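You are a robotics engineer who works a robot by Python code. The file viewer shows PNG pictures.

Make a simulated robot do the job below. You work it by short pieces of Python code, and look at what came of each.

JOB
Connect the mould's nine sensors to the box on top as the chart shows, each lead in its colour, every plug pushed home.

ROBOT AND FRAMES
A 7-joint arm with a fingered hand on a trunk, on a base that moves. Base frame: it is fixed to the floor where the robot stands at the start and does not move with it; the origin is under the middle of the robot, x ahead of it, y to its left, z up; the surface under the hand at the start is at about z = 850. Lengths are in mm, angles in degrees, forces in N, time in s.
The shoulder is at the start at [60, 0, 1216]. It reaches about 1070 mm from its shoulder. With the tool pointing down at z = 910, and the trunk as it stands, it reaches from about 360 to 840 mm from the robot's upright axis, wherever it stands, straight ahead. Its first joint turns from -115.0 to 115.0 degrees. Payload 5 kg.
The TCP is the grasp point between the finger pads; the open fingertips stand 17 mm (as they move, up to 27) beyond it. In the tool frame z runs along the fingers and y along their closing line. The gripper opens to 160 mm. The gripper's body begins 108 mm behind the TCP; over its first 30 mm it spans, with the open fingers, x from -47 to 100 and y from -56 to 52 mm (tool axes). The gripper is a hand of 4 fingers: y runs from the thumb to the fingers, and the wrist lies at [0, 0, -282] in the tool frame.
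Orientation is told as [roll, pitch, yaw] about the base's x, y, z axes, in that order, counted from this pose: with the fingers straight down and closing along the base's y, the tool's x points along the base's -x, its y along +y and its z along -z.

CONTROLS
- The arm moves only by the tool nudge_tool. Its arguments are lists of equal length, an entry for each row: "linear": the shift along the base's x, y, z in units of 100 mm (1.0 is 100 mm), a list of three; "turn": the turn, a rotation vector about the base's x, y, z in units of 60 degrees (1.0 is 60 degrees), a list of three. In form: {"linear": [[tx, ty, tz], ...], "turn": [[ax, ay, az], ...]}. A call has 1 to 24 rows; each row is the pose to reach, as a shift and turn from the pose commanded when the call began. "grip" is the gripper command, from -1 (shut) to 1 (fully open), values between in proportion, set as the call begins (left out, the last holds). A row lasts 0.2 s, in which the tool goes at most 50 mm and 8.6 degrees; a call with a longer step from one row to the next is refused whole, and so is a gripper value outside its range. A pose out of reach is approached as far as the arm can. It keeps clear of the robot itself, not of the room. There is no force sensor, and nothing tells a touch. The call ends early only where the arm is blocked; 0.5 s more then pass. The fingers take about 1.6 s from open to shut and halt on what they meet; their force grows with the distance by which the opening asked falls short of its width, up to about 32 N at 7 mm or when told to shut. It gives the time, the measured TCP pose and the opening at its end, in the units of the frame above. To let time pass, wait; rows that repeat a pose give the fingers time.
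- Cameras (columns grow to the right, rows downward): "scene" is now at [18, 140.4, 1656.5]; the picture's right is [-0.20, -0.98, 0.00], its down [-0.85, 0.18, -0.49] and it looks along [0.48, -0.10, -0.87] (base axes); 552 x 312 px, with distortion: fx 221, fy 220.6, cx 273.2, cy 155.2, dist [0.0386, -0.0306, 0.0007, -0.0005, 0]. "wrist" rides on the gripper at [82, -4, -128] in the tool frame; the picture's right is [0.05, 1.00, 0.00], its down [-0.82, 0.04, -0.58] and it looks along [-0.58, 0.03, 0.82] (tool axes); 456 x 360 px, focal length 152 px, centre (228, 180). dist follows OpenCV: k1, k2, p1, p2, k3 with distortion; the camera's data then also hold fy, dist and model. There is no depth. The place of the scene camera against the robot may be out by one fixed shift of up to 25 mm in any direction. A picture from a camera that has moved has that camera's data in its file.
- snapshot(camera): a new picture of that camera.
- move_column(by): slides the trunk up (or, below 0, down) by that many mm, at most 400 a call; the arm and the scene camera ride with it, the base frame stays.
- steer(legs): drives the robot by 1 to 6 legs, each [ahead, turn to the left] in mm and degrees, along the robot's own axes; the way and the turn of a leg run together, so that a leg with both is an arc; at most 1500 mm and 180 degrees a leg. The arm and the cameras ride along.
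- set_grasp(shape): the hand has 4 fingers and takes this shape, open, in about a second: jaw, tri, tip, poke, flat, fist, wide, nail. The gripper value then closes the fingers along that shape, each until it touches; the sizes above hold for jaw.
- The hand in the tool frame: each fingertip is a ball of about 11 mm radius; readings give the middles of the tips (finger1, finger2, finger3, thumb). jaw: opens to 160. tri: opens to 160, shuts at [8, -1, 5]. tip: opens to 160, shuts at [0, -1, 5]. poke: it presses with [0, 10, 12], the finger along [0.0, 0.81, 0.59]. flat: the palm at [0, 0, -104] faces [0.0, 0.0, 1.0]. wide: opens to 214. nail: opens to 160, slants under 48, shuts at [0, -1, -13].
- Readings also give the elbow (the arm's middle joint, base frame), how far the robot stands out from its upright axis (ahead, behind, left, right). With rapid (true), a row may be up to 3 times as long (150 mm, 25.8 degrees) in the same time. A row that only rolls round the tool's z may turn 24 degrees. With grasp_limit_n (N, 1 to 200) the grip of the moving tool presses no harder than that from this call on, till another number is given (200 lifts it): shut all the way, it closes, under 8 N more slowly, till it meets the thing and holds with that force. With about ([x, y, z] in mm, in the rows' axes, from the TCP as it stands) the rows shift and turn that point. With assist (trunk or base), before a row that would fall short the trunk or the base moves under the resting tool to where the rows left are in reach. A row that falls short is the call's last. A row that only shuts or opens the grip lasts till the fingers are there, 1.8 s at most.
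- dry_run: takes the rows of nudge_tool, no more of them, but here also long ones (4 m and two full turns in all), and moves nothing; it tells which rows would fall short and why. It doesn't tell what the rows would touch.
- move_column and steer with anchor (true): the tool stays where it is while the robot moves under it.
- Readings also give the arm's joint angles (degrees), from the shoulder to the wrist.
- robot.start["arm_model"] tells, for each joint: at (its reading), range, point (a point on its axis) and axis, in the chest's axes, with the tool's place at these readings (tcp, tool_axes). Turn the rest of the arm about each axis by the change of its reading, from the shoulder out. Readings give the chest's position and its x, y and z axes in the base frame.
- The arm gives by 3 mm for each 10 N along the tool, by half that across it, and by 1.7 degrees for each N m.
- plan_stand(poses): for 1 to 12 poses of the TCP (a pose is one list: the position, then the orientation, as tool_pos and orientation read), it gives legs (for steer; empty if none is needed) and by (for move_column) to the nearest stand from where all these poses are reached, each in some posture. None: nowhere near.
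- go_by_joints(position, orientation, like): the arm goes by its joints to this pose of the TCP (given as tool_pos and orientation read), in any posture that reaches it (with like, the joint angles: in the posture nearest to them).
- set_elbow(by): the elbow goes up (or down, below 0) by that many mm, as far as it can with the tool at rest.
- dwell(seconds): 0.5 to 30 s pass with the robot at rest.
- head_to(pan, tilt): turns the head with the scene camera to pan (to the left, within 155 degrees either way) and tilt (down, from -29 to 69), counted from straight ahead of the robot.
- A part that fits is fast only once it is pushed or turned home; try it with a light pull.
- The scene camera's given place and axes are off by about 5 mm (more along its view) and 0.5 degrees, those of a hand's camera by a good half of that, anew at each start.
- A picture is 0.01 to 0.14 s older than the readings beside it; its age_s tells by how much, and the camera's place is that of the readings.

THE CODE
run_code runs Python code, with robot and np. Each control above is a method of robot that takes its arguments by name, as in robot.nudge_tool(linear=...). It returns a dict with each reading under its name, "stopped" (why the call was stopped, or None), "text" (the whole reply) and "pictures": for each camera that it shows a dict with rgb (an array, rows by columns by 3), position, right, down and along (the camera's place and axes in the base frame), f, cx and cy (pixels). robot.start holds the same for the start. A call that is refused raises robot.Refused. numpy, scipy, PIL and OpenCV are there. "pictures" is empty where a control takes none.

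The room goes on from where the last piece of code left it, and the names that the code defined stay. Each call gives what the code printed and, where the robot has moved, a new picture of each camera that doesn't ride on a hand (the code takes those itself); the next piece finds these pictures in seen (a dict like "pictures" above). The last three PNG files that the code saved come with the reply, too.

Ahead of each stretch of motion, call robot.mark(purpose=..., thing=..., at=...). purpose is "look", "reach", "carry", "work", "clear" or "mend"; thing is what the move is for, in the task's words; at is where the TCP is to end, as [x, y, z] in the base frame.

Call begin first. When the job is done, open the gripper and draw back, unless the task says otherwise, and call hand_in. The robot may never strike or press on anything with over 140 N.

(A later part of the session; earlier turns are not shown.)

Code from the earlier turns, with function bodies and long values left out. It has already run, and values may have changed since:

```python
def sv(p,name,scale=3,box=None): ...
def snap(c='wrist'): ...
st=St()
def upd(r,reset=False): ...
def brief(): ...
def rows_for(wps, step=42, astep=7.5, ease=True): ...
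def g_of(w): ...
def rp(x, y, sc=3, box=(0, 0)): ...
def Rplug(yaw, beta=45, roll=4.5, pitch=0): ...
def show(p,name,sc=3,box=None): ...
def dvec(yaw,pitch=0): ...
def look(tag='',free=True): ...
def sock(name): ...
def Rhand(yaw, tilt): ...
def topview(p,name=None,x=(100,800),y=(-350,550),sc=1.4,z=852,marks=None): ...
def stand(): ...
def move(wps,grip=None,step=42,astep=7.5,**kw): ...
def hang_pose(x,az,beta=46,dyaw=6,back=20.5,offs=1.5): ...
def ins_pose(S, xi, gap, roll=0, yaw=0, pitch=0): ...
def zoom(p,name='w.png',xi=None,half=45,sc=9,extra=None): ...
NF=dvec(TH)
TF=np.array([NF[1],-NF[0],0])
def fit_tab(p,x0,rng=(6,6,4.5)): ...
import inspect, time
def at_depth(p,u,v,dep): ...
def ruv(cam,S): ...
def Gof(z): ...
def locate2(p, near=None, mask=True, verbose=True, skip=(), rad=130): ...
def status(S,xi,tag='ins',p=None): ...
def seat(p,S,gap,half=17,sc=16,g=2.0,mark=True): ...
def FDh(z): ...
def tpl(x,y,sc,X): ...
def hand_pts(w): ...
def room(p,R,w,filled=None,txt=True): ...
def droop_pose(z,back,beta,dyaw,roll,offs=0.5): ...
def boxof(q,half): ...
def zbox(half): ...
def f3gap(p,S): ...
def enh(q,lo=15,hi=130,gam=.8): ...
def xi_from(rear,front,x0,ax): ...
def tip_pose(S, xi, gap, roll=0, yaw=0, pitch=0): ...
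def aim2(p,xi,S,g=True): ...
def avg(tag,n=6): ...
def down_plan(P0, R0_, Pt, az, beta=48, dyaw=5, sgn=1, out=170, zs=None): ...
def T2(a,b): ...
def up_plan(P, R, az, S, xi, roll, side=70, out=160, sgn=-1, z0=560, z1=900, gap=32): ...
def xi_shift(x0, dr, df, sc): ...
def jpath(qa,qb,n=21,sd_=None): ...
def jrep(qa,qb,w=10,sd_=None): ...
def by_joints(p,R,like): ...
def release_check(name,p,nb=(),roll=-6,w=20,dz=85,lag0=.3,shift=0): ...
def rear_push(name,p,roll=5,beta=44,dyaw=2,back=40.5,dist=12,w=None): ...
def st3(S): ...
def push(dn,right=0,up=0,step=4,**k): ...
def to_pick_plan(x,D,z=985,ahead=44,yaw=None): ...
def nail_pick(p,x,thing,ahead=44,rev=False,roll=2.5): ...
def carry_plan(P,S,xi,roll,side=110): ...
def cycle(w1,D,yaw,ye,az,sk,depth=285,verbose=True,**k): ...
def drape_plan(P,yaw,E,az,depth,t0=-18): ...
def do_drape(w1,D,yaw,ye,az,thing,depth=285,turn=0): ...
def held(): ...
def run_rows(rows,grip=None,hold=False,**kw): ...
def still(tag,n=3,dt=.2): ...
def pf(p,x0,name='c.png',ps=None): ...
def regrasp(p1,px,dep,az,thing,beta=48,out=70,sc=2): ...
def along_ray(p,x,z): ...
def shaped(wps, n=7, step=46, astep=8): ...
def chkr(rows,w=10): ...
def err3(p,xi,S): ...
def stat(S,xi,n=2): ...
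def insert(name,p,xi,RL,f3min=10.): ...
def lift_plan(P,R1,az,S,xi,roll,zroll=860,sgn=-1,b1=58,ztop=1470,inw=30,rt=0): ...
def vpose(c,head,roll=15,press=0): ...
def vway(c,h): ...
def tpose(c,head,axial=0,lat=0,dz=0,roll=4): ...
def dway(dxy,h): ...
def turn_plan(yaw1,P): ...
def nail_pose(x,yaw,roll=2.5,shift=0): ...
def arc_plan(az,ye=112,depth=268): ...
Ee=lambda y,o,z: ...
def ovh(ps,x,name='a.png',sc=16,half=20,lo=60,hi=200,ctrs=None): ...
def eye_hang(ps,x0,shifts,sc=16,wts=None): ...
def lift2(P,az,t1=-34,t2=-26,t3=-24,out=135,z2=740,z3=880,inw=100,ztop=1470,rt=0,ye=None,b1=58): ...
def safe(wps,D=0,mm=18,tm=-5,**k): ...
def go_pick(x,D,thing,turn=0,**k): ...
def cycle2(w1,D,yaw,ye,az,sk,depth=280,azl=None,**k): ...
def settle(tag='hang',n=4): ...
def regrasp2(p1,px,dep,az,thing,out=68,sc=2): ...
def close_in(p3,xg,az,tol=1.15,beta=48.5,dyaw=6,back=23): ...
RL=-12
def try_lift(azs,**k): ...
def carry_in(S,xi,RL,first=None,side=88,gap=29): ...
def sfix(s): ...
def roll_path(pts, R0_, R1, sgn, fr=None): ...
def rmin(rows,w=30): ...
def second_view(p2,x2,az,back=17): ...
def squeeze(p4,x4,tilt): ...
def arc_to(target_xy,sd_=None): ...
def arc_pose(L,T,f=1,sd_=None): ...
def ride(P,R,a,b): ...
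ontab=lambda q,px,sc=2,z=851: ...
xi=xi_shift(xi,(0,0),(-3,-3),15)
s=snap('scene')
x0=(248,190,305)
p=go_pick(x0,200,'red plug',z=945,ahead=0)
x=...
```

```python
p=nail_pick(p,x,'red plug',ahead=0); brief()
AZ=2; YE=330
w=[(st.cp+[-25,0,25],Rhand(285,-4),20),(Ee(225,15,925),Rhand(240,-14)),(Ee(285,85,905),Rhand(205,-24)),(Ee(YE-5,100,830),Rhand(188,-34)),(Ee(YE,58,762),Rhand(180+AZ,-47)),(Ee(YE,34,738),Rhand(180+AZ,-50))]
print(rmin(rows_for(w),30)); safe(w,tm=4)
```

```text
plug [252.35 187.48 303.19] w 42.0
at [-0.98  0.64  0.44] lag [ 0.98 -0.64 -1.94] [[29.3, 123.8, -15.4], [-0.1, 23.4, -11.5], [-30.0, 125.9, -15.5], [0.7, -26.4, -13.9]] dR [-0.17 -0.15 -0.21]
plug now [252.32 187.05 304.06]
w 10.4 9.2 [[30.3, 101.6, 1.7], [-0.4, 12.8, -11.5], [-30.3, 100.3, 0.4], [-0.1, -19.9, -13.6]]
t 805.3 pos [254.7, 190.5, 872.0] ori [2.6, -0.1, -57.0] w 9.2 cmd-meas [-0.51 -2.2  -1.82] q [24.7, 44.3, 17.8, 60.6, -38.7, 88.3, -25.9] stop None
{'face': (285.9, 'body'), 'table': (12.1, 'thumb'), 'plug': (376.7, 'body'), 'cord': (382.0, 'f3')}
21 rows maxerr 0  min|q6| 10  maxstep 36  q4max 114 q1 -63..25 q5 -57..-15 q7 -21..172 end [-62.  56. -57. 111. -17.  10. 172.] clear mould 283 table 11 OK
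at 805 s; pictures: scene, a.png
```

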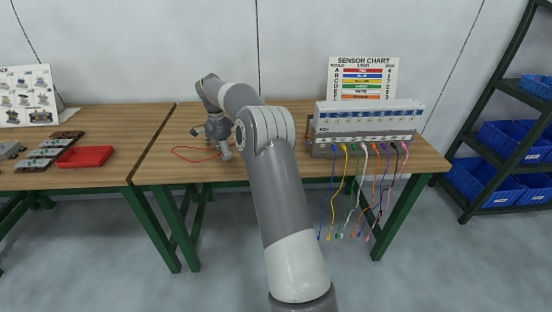

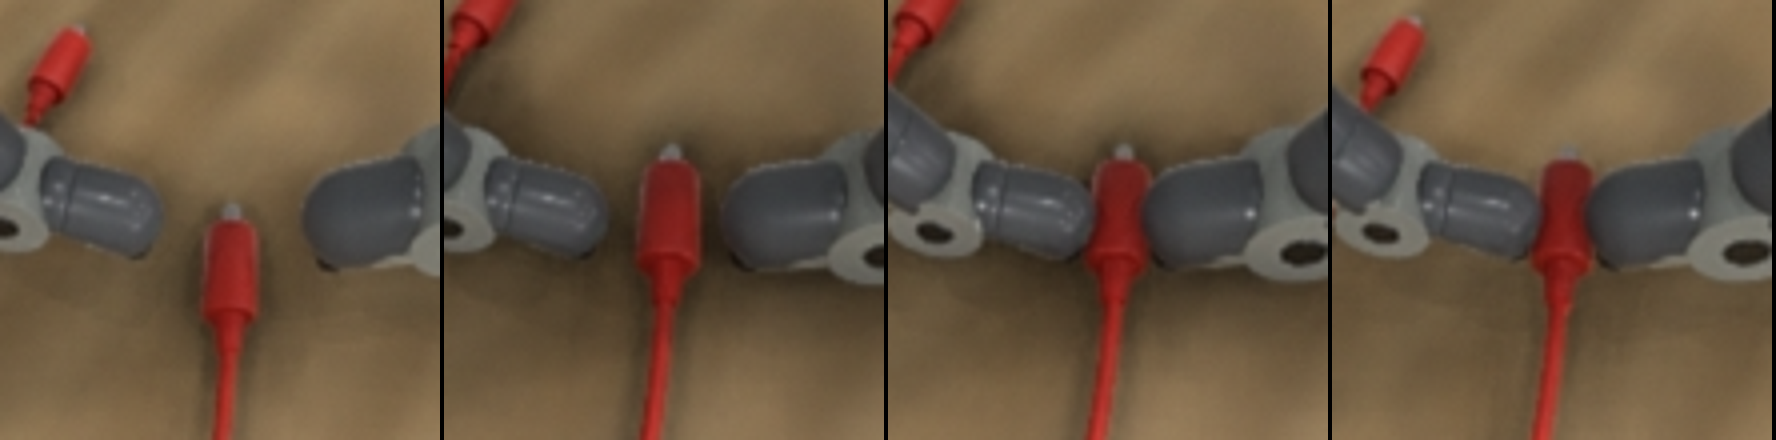

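```python
robot.mark(purpose='carry',thing='red lead',at=list(w[-1][0]))
move(w[:3],hold=True,grasp_limit_n=12); brief()
if not st.bad:
    r=robot.steer(legs=[[-205,0]],anchor=True); upd(r,True); brief(); print(stand())
    p=look('carry'); show(p,'a.png',1.5); topview(p,'b.png',x=(100,450),y=(30,480),sc=2,z=853)
    safe(w[3:],tm=4)
```

```text
t 808.8 pos [54.6, 273.6, 904.7] ori [-0.3, 24.0, -154.9] w 6.7 cmd-meas [-0.62  1.25  0.3 ] q [0.6, 11.1, 6.8, 109.3, -28.0, 44.5, 111.8] stop None
t 813.4 pos [53.2, 276.5, 905.5] ori [0.1, 24.1, -155.0] w 6.7 cmd-meas [0. 0. 0.] q [-0.6, 41.5, 6.2, 62.5, -33.1, 63.7, 100.9] stop None
(-568.3, -297.1, np.float64(41.9114086991557), 954.9)
6 rows maxerr 0  min|q6| 38  maxstep 13  q4max 69 q1 -26..-5 q5 -47..-35 q7 114..168 end [-26.  64. -26.  63. -47.  38. 168.] clear mould 355 table 39 OK
at 813 s; pictures: scene, a.png, b.png
```

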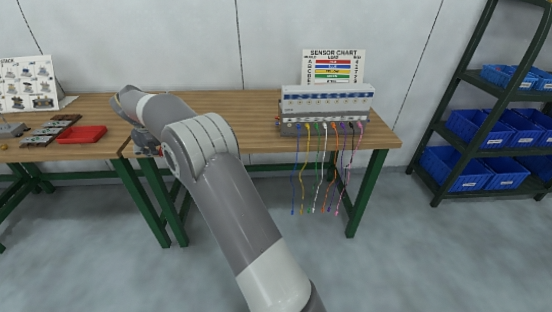

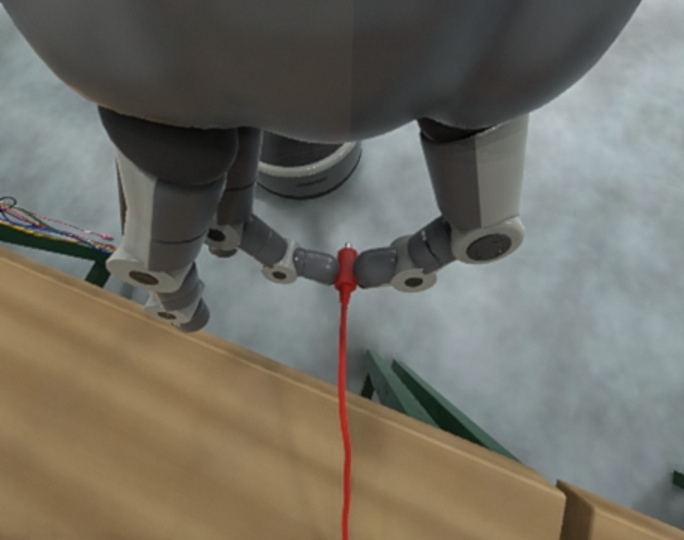

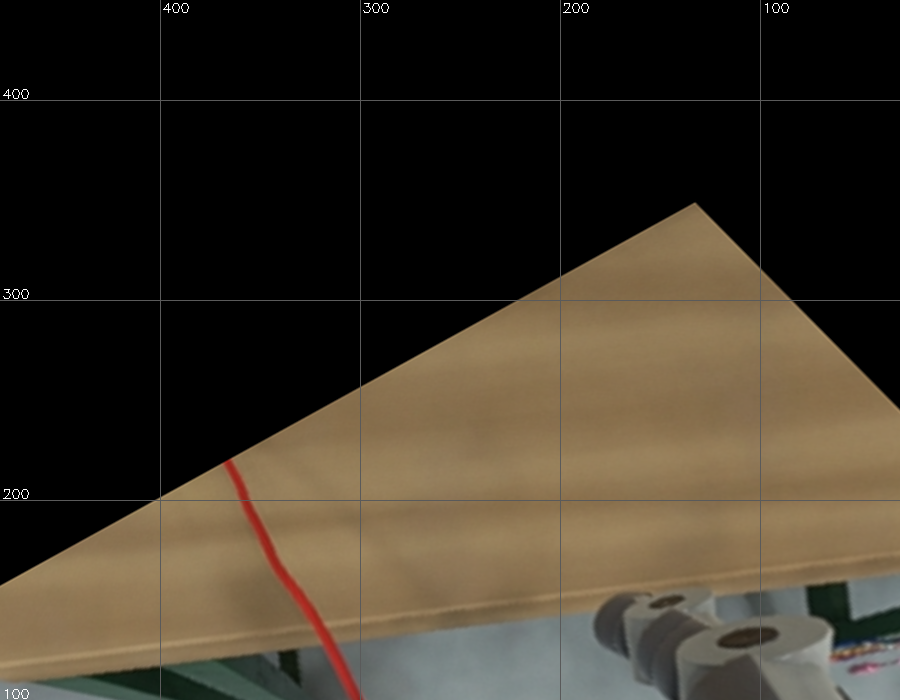

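```python
AZ=14; YE=312
w=[(Ee(YE-10,100,830),Rhand(200,-34)),(Ee(YE,60,755),Rhand(180+AZ,-47)),(Ee(YE,34,725),Rhand(180+AZ,-50))]
print(rmin(rows_for(w),30),room(*hang_pose(np.r_[Ee(YE,25,712),-3,0],AZ,beta=48.5,dyaw=6,back=23),30))
if safe(w,tm=12):
    move(w,step=30,hold=True); brief()
    s=snap('scene'); sv(s,'b.png',7,box=(110,90,250,200)); p=look('drape'); show(p,'a.png',1.5)
```

```text
{'face': (380.9, 'f1'), 'table': (28.4, 'f1'), 'plug': (443.6, 'f1'), 'cord': (435.0, 'f3')} face 381.6 f1; table 21.3 f1P; plug 471.7 f1; cord 461.8 f1;
6 rows maxerr 0  min|q6| 15  maxstep 15  q4max 80 q1 -29..-4 q5 -43..-34 q7 114..167 end [-29.  61. -32.  76. -39.  15. 167.] clear mould 351 table 27 OK
t 815.5 pos [100.8, 310.1, 723.5] ori [0.0, 50.1, -166.0] w 6.6 cmd-meas [ 0.63 -2.16  1.5 ] q [-29.5, 61.2, -33.9, 76.2, -34.6, 14.5, 164.0] stop None
at 816 s; pictures: scene, b.png, a.png
```

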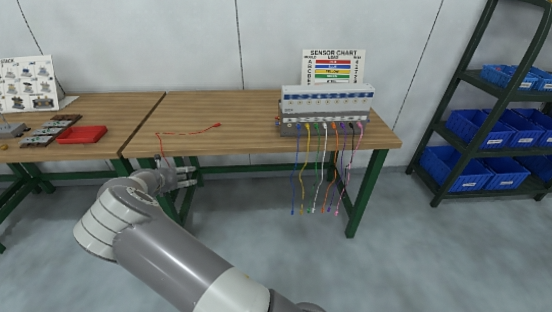

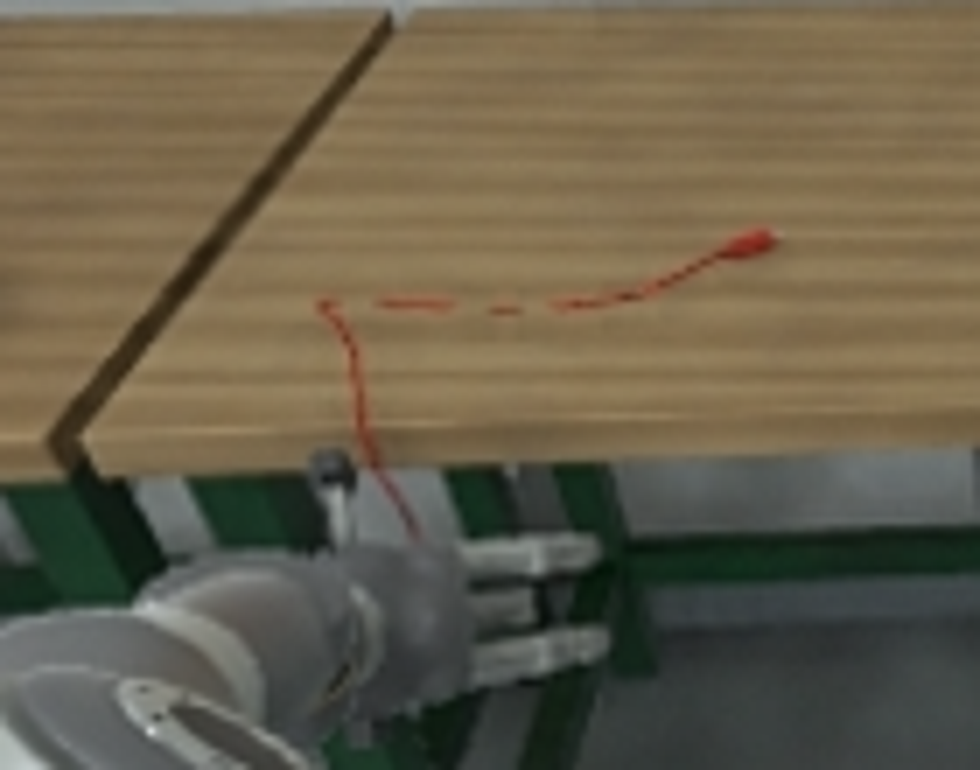

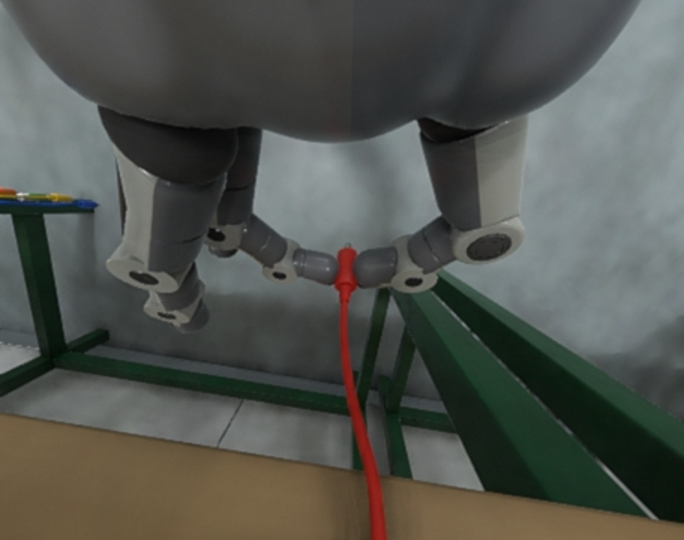

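```python
robot.mark(purpose='reach',thing='red plug',at=list(Ee(330,20,715)))
upd(robot.set_grasp(shape='tip')); brief()
p1=settle(); show(p1,'a.png',2)
```

```text
t 816.7 pos [100.8, 310.0, 723.3] ori [0.1, 50.1, -166.0] w 158.7 cmd-meas [ 0.63 -2.06  1.7 ] q [-29.6, 61.2, -34.0, 76.2, -34.6, 14.5, 164.1] stop None
motion 0.02
at 820 s; pictures: scene, a.png
```

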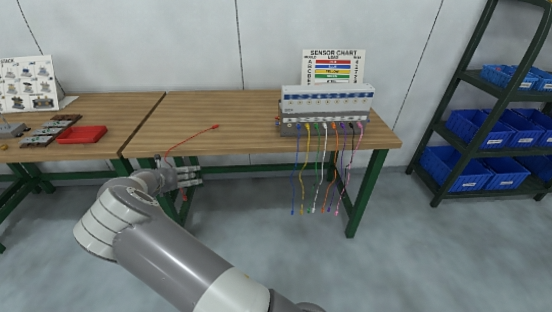

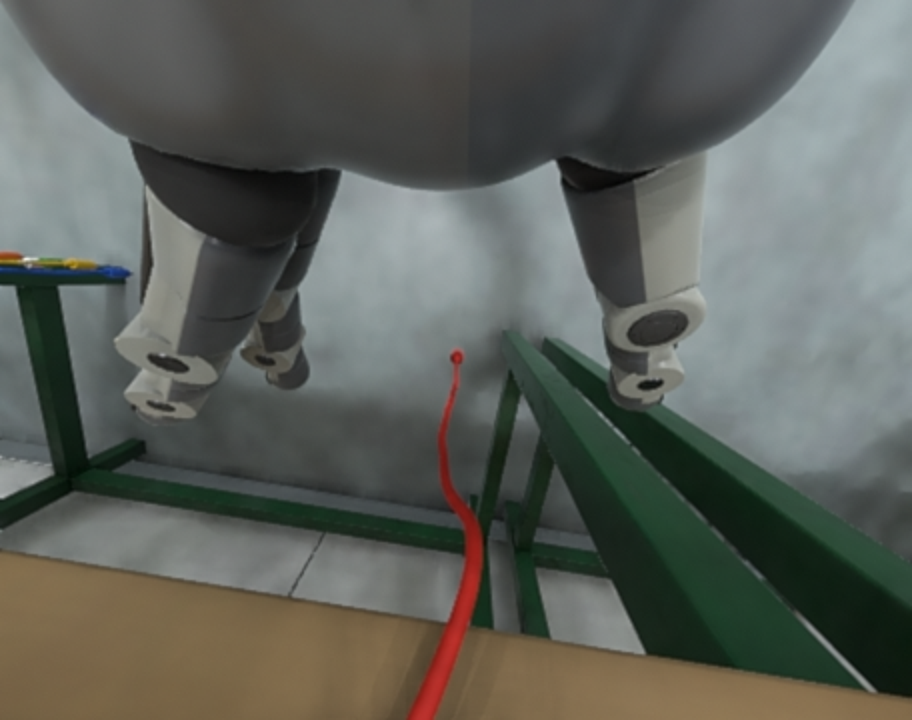

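```python
c=at_depth(p1,*rp(457,357,2),335); x1,r=pf(p1,[*c,0,0]); print(x1,r)
for az in (22,26,30,34):
    gp,gR=hang_pose(np.r_[x1[:3],0,0],az,beta=48,dyaw=5.5); a=dvec(az); off=st.cp-p1['meas']
    w=[(gp-85*a+[0,0,120],Rhand(180+(az+14)/2+4,-48)),(gp-72*a,gR)]; print(az,end=' '); safe(w+[(gp,gR)])
```

```text
[136.82 315.44 545.82   1.05   0.39] 2.4444612083362043
22 7 rows maxerr 0  min|q6| 2  maxstep 11  q4max 91 q1 -36..-13 q5 -47..-28 q7 154..167 end [-13.  78. -15.  56. -47.  20. 154.] clear mould 344 table 65 OK
26 7 rows maxerr 0  min|q6| 0  maxstep 11  q4max 92 q1 -35..-11 q5 -51..-28 q7 155..167 end [-11.  77. -13.  58. -51.  16. 155.] clear mould 339 table 63 OK
30 7 rows maxerr 0  min|q6| 1  maxstep 13  q4max 93 q1 -34..-9 q5 -55..-29 q7 156..166 end [ -9.  76. -11.  60. -55.  12. 156.] clear mould 333 table 61 OK
34 7 rows maxerr 0  min|q6| 0  maxstep 16  q4max 94 q1 -33..-7 q5 -61..-30 q7 157..166 end [ -7.  75.  -8.  61. -61.   9. 157.] clear mould 326 table 58 OK
at 820 s; pictures: c.png
```

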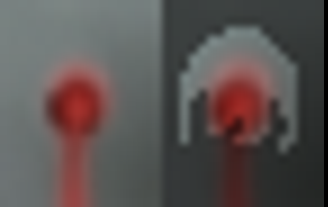

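```python
AZ=17; gp,gR=hang_pose(np.r_[x1[:3],0,0],AZ,beta=48,dyaw=5.5); a=dvec(AZ)
w=[(gp-82*a+[0,0,110],Rhand(180+AZ+2,-46)),(gp-70*a,gR)]
if safe(w+[(gp,gR)],tm=15):
    move(w,step=26,grip=g_of(30),grasp_limit_n=200); brief(); time.sleep(.4); p2=avg('pre',3); show(p2,'a.png',2); x2,r=pf(p2,x1); print(x2,r); print(pf(p2,x2,ps=[p1,p2]))
```

```text
7 rows maxerr 0  min|q6| 3  maxstep 11  q4max 86 q1 -33..-15 q5 -42..-31 q7 153..166 end [-15.  80. -17.  52. -42.  25. 153.] clear mould 347 table 68 OK
t 822.3 pos [64.7, 291.8, 558.0] ori [7.6, 41.8, -158.0] w 52.0 cmd-meas [ 0.49  0.8  -1.49] q [-30.2, 75.9, -33.9, 71.4, -17.5, 13.1, 151.3] stop None
[149.94 312.54 523.78   0.12   1.37] 3.126990448344875
(array([149.01, 313.08, 524.51,  -4.03,   3.72]), np.float64(4.432267032728269))
at 823 s; pictures: scene, a.png, c.png
```

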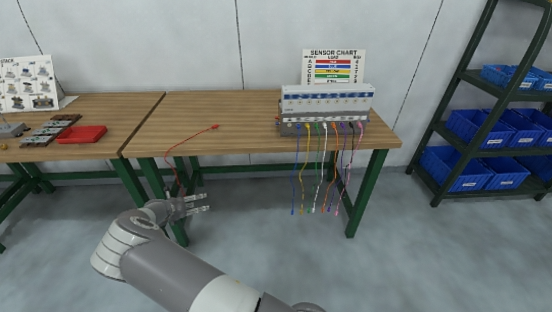

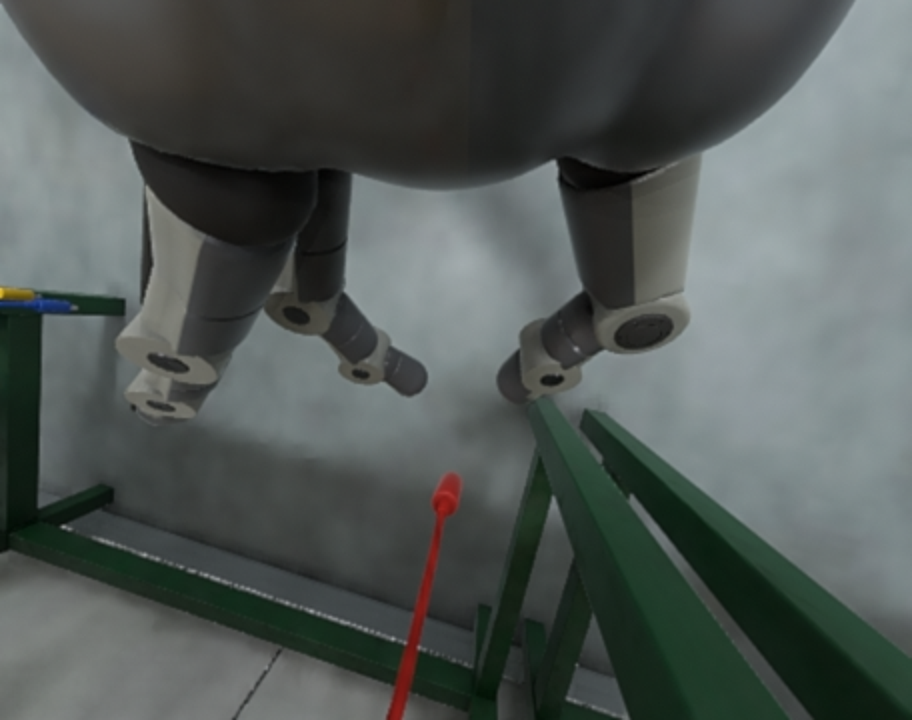

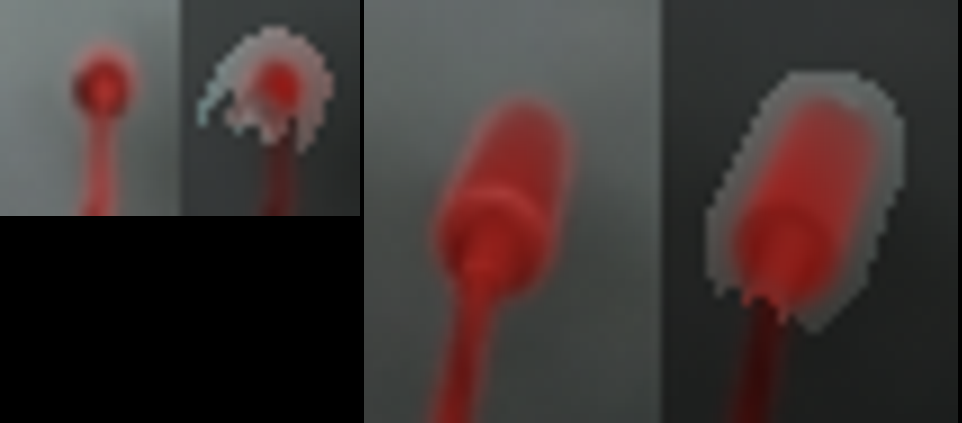

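```python
p3,x3,x23=second_view(p2,x2,AZ); brief()
```

```text
face 370.1 f3; table 84.2 body; plug 555.1 f1; cord 535.5 f1;
view3 [145.82 311.61 517.09  -3.34  -0.01] 5.6
2+3   [145.57 311.5  526.83  -5.11  -2.24] 5.8
t 824.4 pos [129.6, 303.4, 535.8] ori [6.5, 42.0, -158.8] w 30.0 cmd-meas [ 1.22  1.63 -0.3 ] q [-19.7, 83.3, -29.2, 53.2, -18.5, 19.9, 143.5] stop None
at 824 s; pictures: scene, c.png, a.png
```

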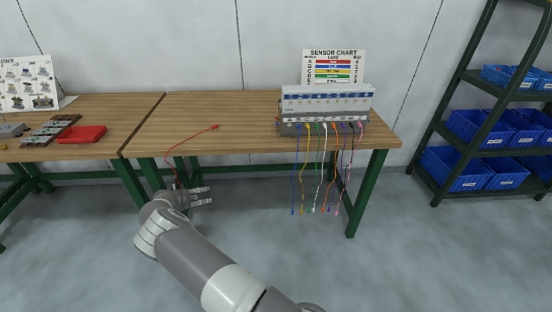

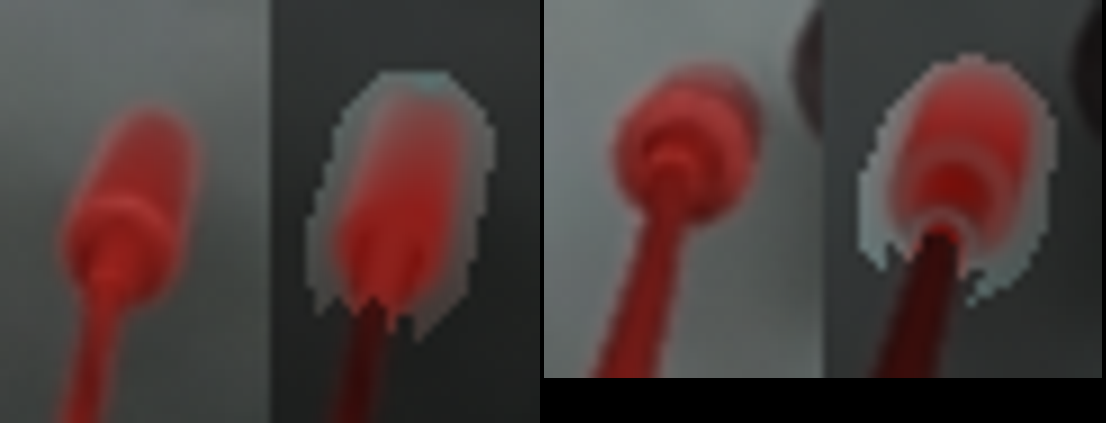

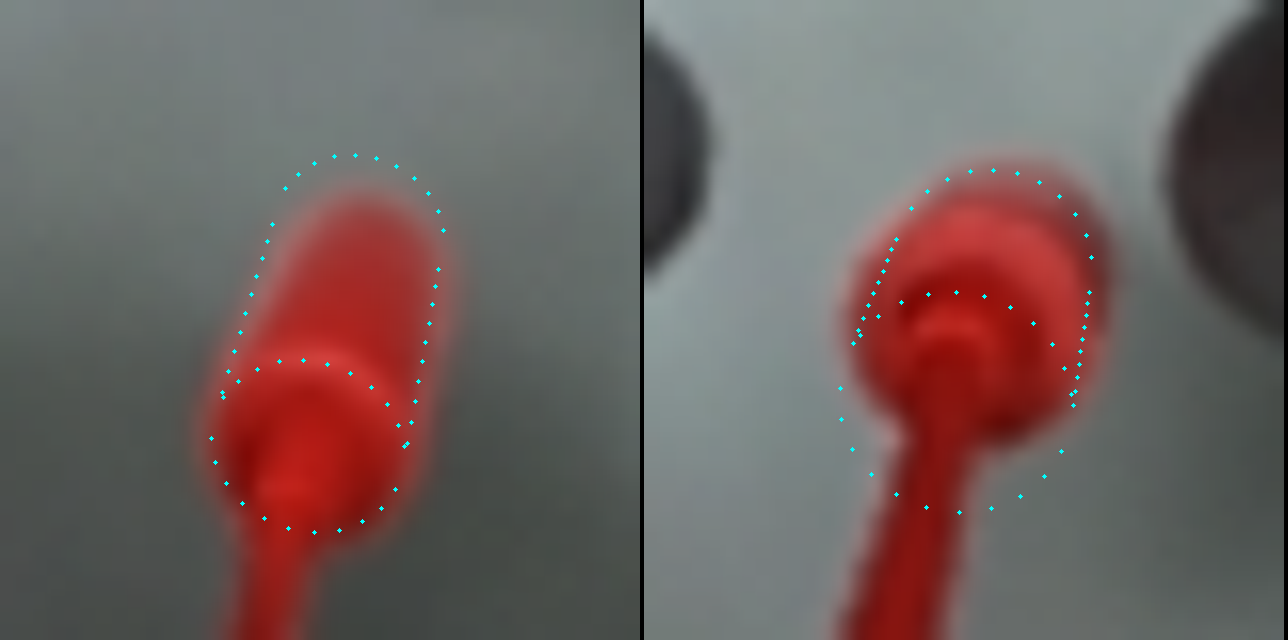

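```python
xe=eye_hang([p2,p3],x23,[((2,0),(13,31)),((12,-74),(10,-6))]); print(xe)
x3,r=pf(p3,xe); print(x3,r); x2b,r=pf(p2,xe); print(x2b,r); xq,r=pf(p3,xe,ps=[p2,p3]); print(xq,r); ovh([p2,p3],xe,lo=10,hi=200)
```

```text
res [ 0.09  0.22  0.46 -0.17 -0.08 -0.17 -0.38  0.14]
[139.79 311.72 538.39   3.25   1.01]
[141.59 311.88 533.31   3.01   1.22] 5.850470420666731
[140.   311.81 538.35   5.34   1.17] 2.797367269339837
[140.95 311.89 536.71   4.65   1.09] 4.776888982212946
at 824 s; pictures: c.png, a.png
```

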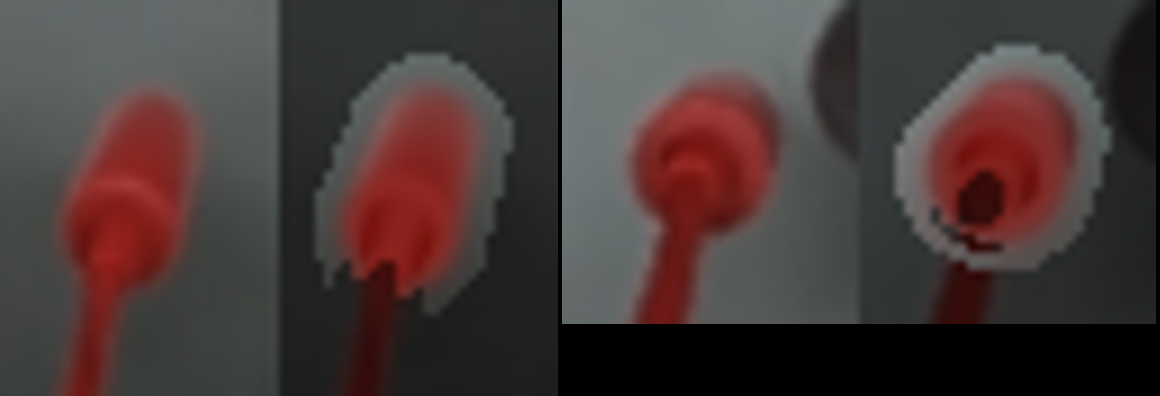

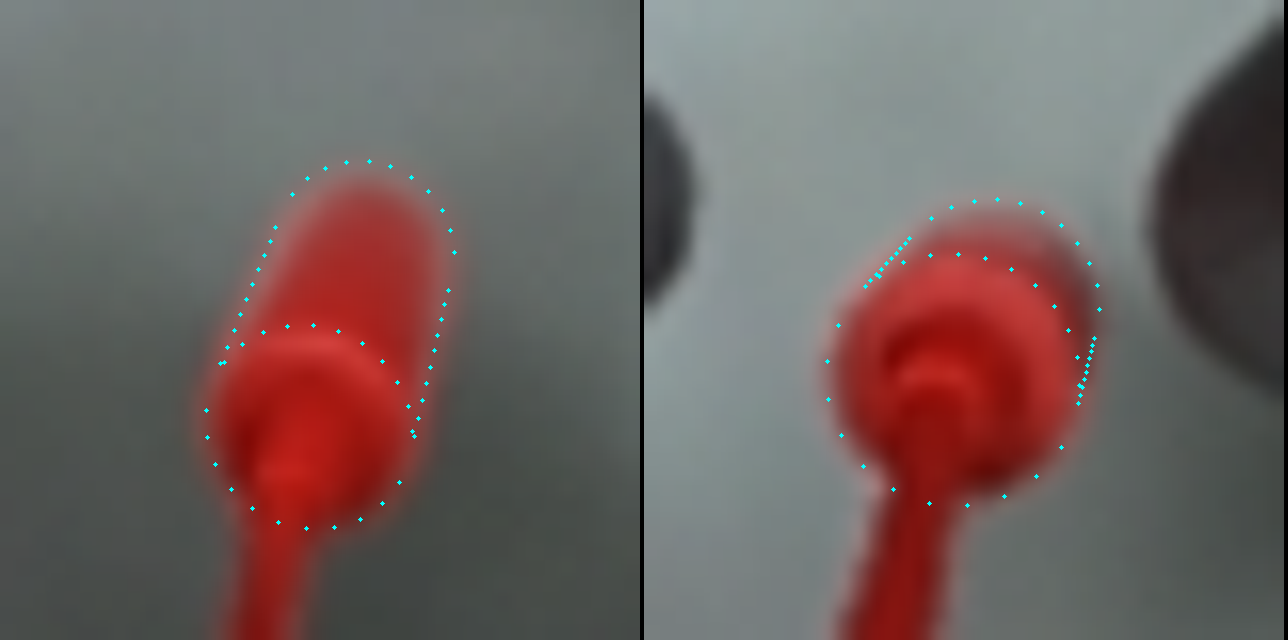

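```python
xg=along_ray(p3,x3,537.3); xg[3:]=[3.8,1.1]; p5,x4,xi=close_in(p3,xg,AZ)
```

```text
[139.07 312.55 537.3    0.64   1.09] {'back': 23.1, 'pinch_left': -0.3, 'pinch_up': 0.1, 'beta': 45.3, 'dyaw': 6.8}
t 826.7 pos [135.4, 310.5, 551.2] ori [8.4, 45.3, -157.5] w 11.4 cmd-meas [ 1.12  0.29 -1.47] q [-22.6, 84.2, -34.3, 53.5, -18.2, 18.8, 147.6] stop None
[[30.1, 118.5, -9.0], [0.7, 12.9, 4.2], [-29.4, 120.4, -10.7], [-0.3, -17.9, 2.7]] apart 30.8
[-2.25 -2.91  7.66 46.87  6.35]
at 827 s; pictures: scene, c.png, a.png
```

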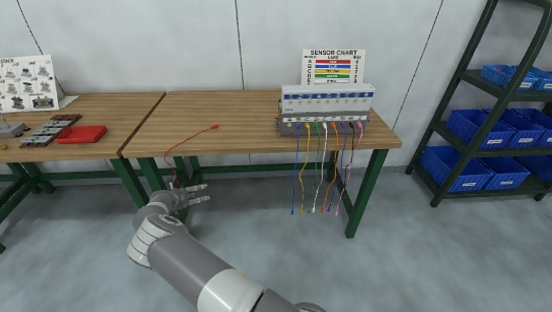

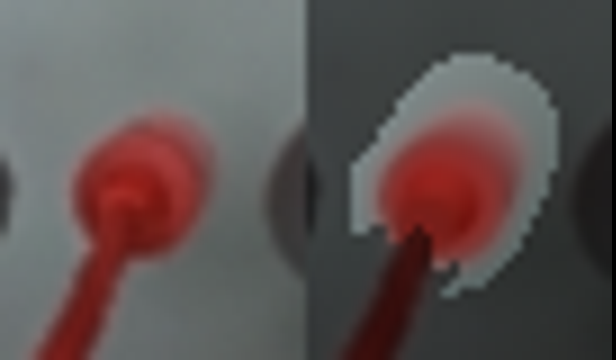

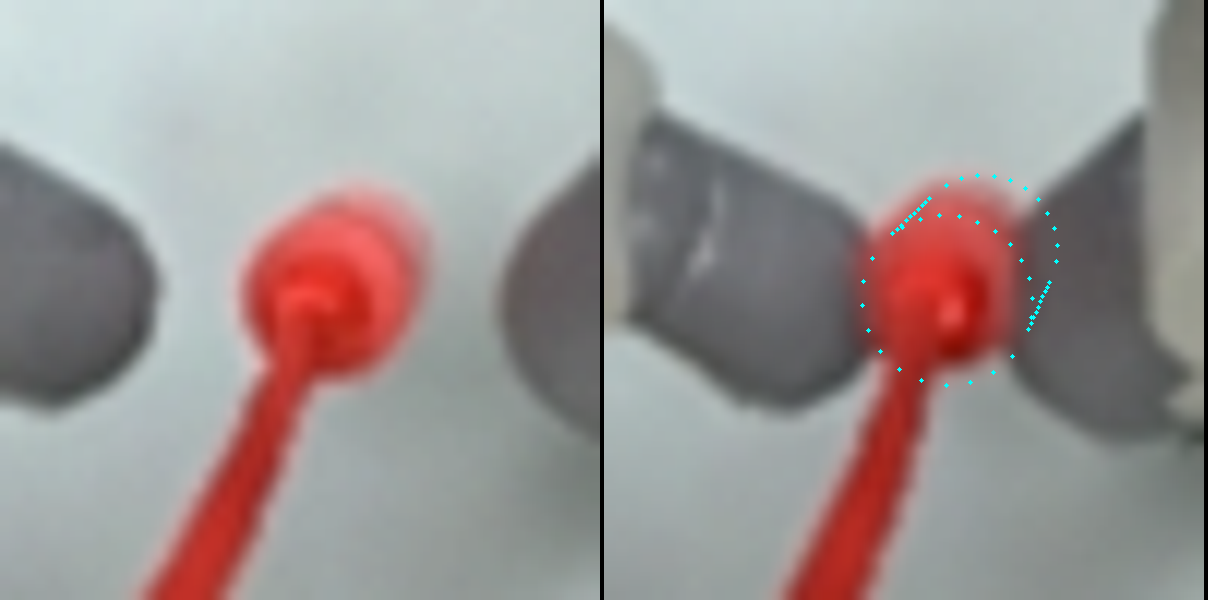

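```python
S=sock('A'); try_lift((10,16,22,28),inw=80,ztop=1465,ye=240,rt=110)
```

```text
10 maxerr 6  min|q6| 23  maxstep 11  q4max 86 q1 -21..6 q5 -62..-16 q7 -70..141 end [  6.  42.   2.  15. -55.  49. -70.] q4min 14 [317.  29.] | 0 [ 44.  24.   7.  99. -22.  12. -92.]
16 maxerr 2  min|q6| 21  maxstep 17  q4max 89 q1 -20..9 q5 -59..-18 q7 -78..141 end [  9.  42.  11.  13. -52.  48. -78.] q4min 12 [302.  28.] | 0 [ 46.  24.   9.  99. -27.  13. -88.]
22 maxerr 0  min|q6| 19  maxstep 16  q4max 92 q1 -20..16 q5 -54..-19 q7 -82..140 end [ 14.  39.  21.  19. -50.  43. -82.] q4min 19 [287.  28.] | 0 [ 49.  24.  13.  99. -33.  13. -82.]
28 maxerr 0  min|q6| 18  maxstep 14  q4max 93 q1 -19..26 q5 -49..-20 q7 -88..139 end [ 20.  38.  34.  22. -49.  40. -88.] q4min 22 [272.  26.] | 0 [ 53.  25.  18.  99. -41.  14. -76.]
at 827 s; pictures: none, as the robot has not moved
```

```python
wl=lift2(st.cp,22,-32,-26,-26,out=130,ye=250); wl[-1]=(np.array([215,70,1470.]),Rplug(20,88,0),32)
if safe(wl,mm=25):
    robot.mark(purpose='carry',thing='red plug',at=list(ins_pose(S,xi,28,RL)[0]))
    move(wl,hold=True); brief()
    p=avg('top',2); s=snap('scene'); sv(s,'a.png',4,box=(100,20,420,240)); zoom(enh(p,10,230),'c.png',xi,half=25,sc=12)
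```

```text
50 rows maxerr 0  min|q6| 18  maxstep 7  q4max 92 q1 -21..27 q5 -55..-19 q7 -74..142 end [ 27.  22.  20.  48. -40.  29. -74.] clear mould 293 table 36 OK
t 838.4 pos [217.3, 68.3, 1470.9] ori [6.9, -87.8, 13.2] w 12.2 cmd-meas [-2.3  1.7 -0.9] q [25.0, 21.6, 15.7, 47.2, -34.9, 29.5, -77.5] stop None
at 839 s; pictures: scene, a.png, c.png
```

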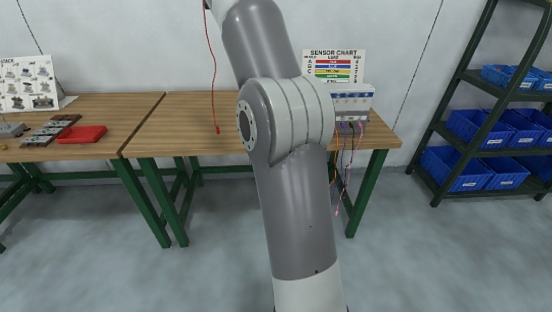

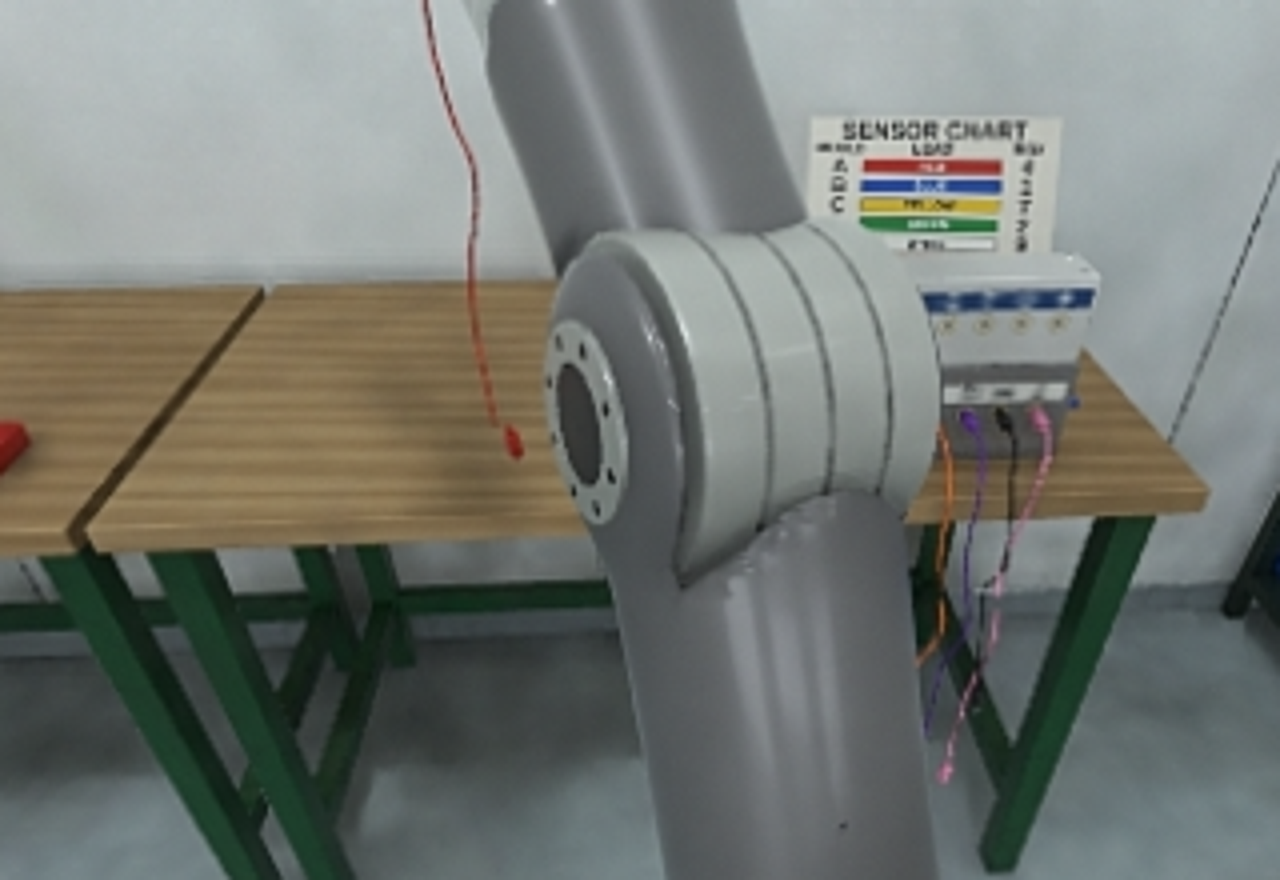

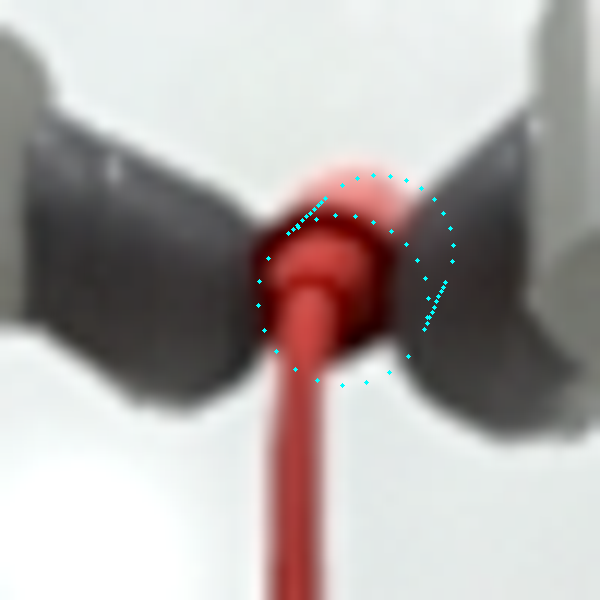

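```python
xi=xi_shift(xi,(-18,-15),(-17,-14),12); print(xi)
Qa=S-138*NF-160*TF; Qa[2]=1465; Qb=S-145*NF-110*TF; Qb[2]=1290
p=carry_in(S,xi,RL,[(Qa,Rplug(16,84,0)),(Qb,Rplug(11,68,0))])
```

```text
[-3.28 -1.25  6.95 46.63  5.99]
14 rows maxerr 0  min|q6| 25  maxstep 7  q4max 93 q1 25..46 q5 -35..-4 q7 -98..-76 end [ 46.  -5.  15.  93.  -5.  28. -97.] {'face': (np.float64(253.1), 'thumb'), 'table': (np.float64(406.7), 'f1'), 'plug': (np.float64(394.4), 'thumb'), 'cord': (np.float64(396.4), 'thumb')}
21 rows maxerr 0  min|q6| 12  maxstep 6  q4max 111 q1 43..51 q5 -39..-6 q7 -97..-66 end [ 51.  25.  15.  99. -39.  14. -78.] {'face': (np.float64(42.0), 'thumb'), 'table': (np.float64(12.5), 'f1'), 'plug': (np.float64(18.3), 'thumb'), 'cord': (np.float64(12.0), 'thumb')}
t 849.6 pos [224.9, -220.5, 916.3] ori [-16.7, -44.2, 24.7] w 12.2 cmd-meas [ 1.18 -0.62  0.24] q [52.5, 24.8, 17.5, 99.2, -42.1, 14.6, -75.0] stop None
rings 1(-0.0,-0.0|0.9) 4(-0.0,-0.0|1.0) 5(0.0,0.0|1.0) 6(0.0,-0.0|1.0) corr [ 0.26 -0.27  0.28] sd [0.44 0.27 0.25]
{'gap': 30.7, 'tip_right': -0.59, 'tip_up': -0.02, 'yaw': -0.1, 'pitch': 0.1} lag n,t,z [1.7 0.6 0.1] w 12.2 [0.4, 13.3, 4.4] [0.4, -17.9, 2.5] dR [ 0.05 -0.07 -0.06]
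at 850 s; pictures: scene, a.png, b.png
```

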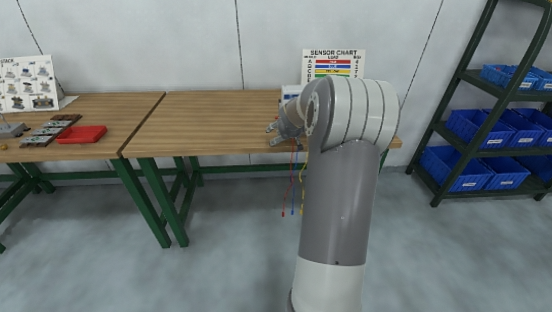

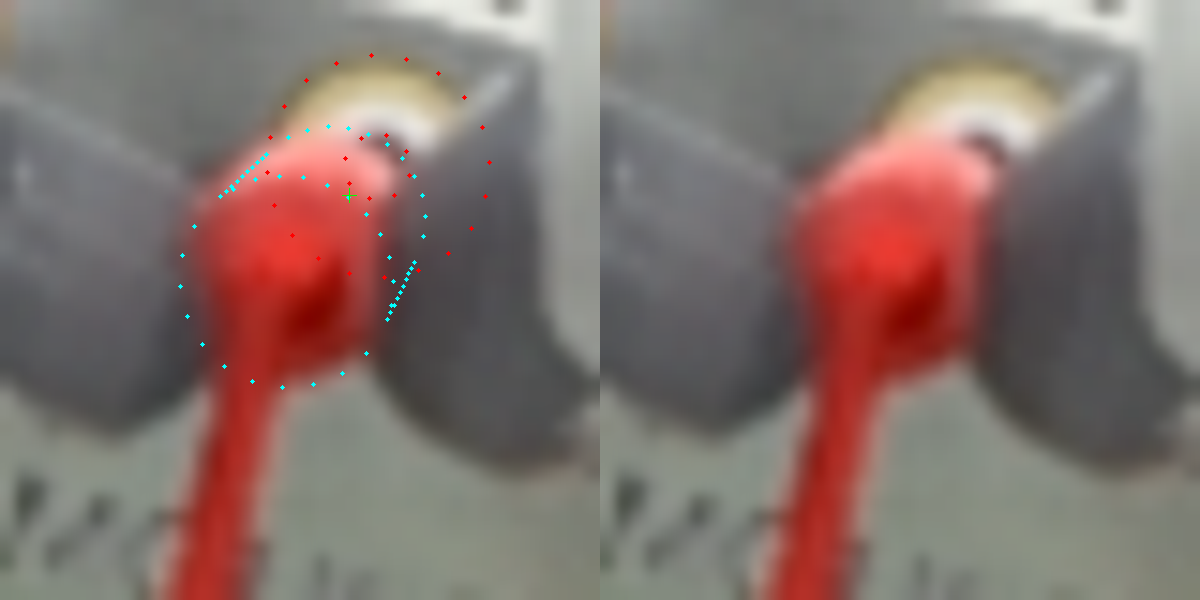

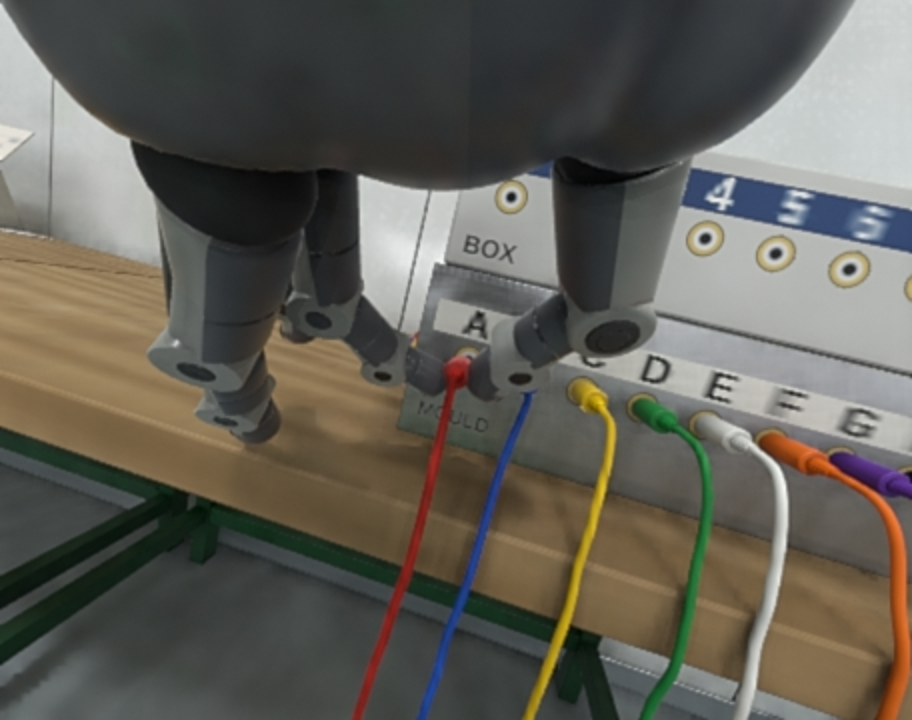

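```python
xi=xi_shift(xi,(0,0),(-6,2),15); p=insert('A',p,xi,RL,f3min=-99)
```

```text
gap 14.4 tip [ 0.5 -0.9] lag 1.1 0.2 1.0 f3 26.8 yaw -0.1 pitch -0.1 [0.3, 12.7, 5.5] [0.4, -17.9, 2.5]
gap 13.3 tip [-0.5  1.1] lag 0.8 0.6 -0.0 f3 25.7 yaw -0.0 pitch -0.1 [0.3, 12.7, 5.5] [0.4, -17.9, 2.5]
gap 13.2 tip [-0.5 -0.4] lag 0.7 1.2 0.3 f3 25.6 yaw -0.1 pitch -0.1 [0.3, 12.7, 5.5] [0.4, -17.9, 2.5]
gap 5.2 tip [0.5 1.2] lag 0.9 0.3 -0.7 f3 17.8 yaw 0.0 pitch -0.1 [0.2, 13.5, 5.1] [0.4, -17.9, 2.5]
gap -1.8 tip [0.5 0.2] lag 2.9 -0.9 -0.4 f3 10.4 yaw -0.2 pitch -0.2 [0.2, 13.5, 5.1] [0.4, -17.9, 2.5]
gap -4.1 tip [0.8 0.2] lag 4.6 -2.0 -0.6 f3 8.0 yaw -0.3 pitch -0.2 [0.2, 13.5, 5.1] [0.4, -17.9, 2.5]
gap -4.0 tip [ 0.7 -0.3] lag 7.2 -2.6 -0.3 f3 7.9 yaw -0.4 pitch -0.4 [0.2, 13.5, 5.1] [0.4, -17.9, 2.5]
at 859 s; pictures: scene, a.png
```

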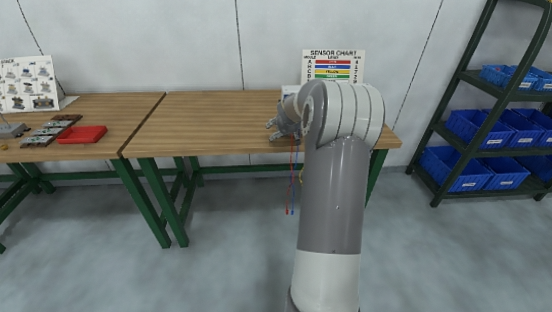

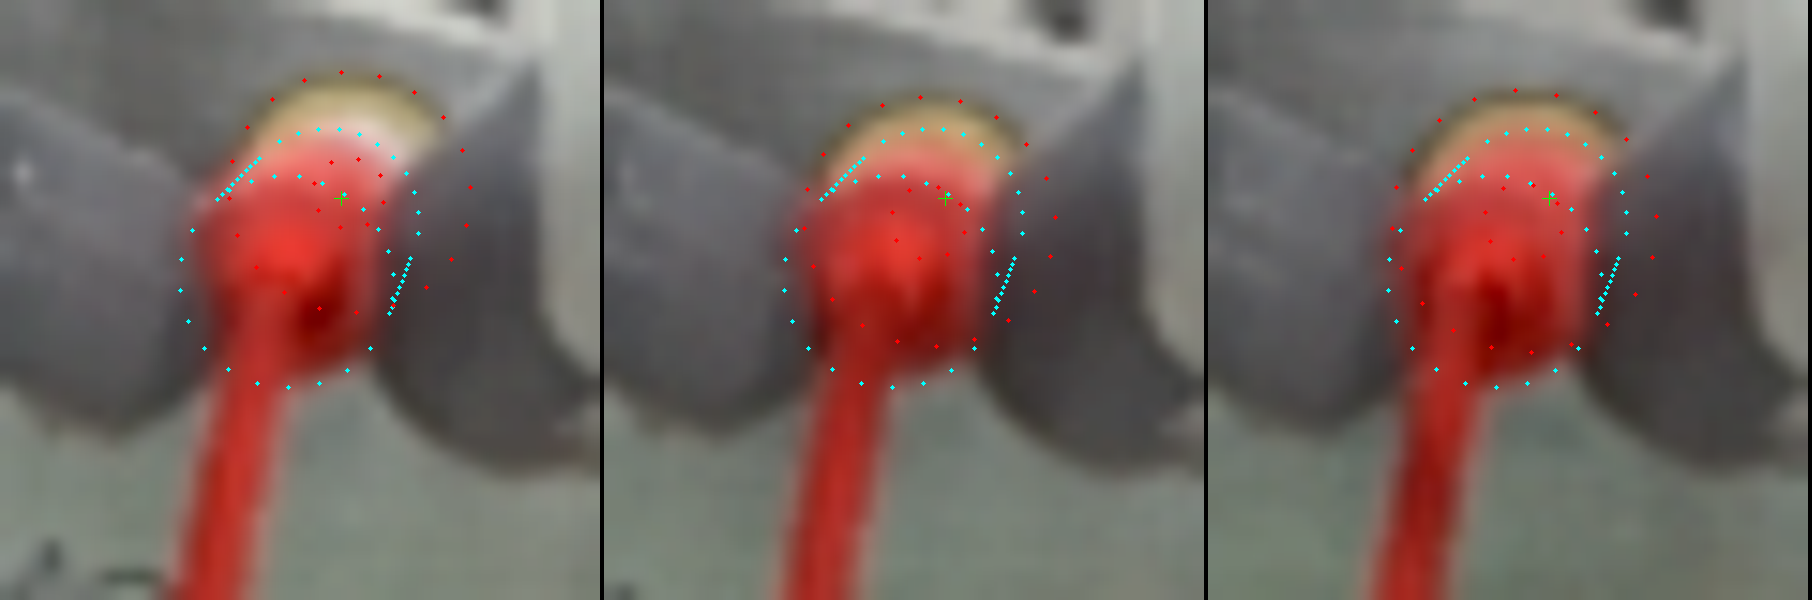

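```python
p=release_check('A',p,('B',),lag0=.5); s=snap('scene'); sv(s,'c.png',7,box=(265,110,385,230))
```

```text
eased lag [ 1.6 -0.4 -0.5] moved back 1.1
t 862.4 pos [238.6, -221.8, 1001.6] ori [-8.1, -43.9, 16.4] w 19.7 cmd-meas [-1.12  2.08 -0.43] q [63.0, 24.5, 31.0, 87.7, -32.0, 32.0, -91.9] stop None
rings 1(0.0,0.1|1.0) 4(-0.1,-0.0|0.9) 5(-0.0,0.0|1.0) 6(0.0,-0.0|1.0) 7(0.0,-0.0|1.0) corr [-0.02  0.27 -0.92] sd [0.41 0.17 0.19]
A gap,right,up,yaw,pitch [ 0.96  0.05 -0.03  0.09 -0.23] rms 4.8
B gap,right,up,yaw,pitch [ 1.22 -0.02 -0.02 -0.15 -0.53] rms 5.0
at 862 s; pictures: scene, a.png, b.png, c.png
```

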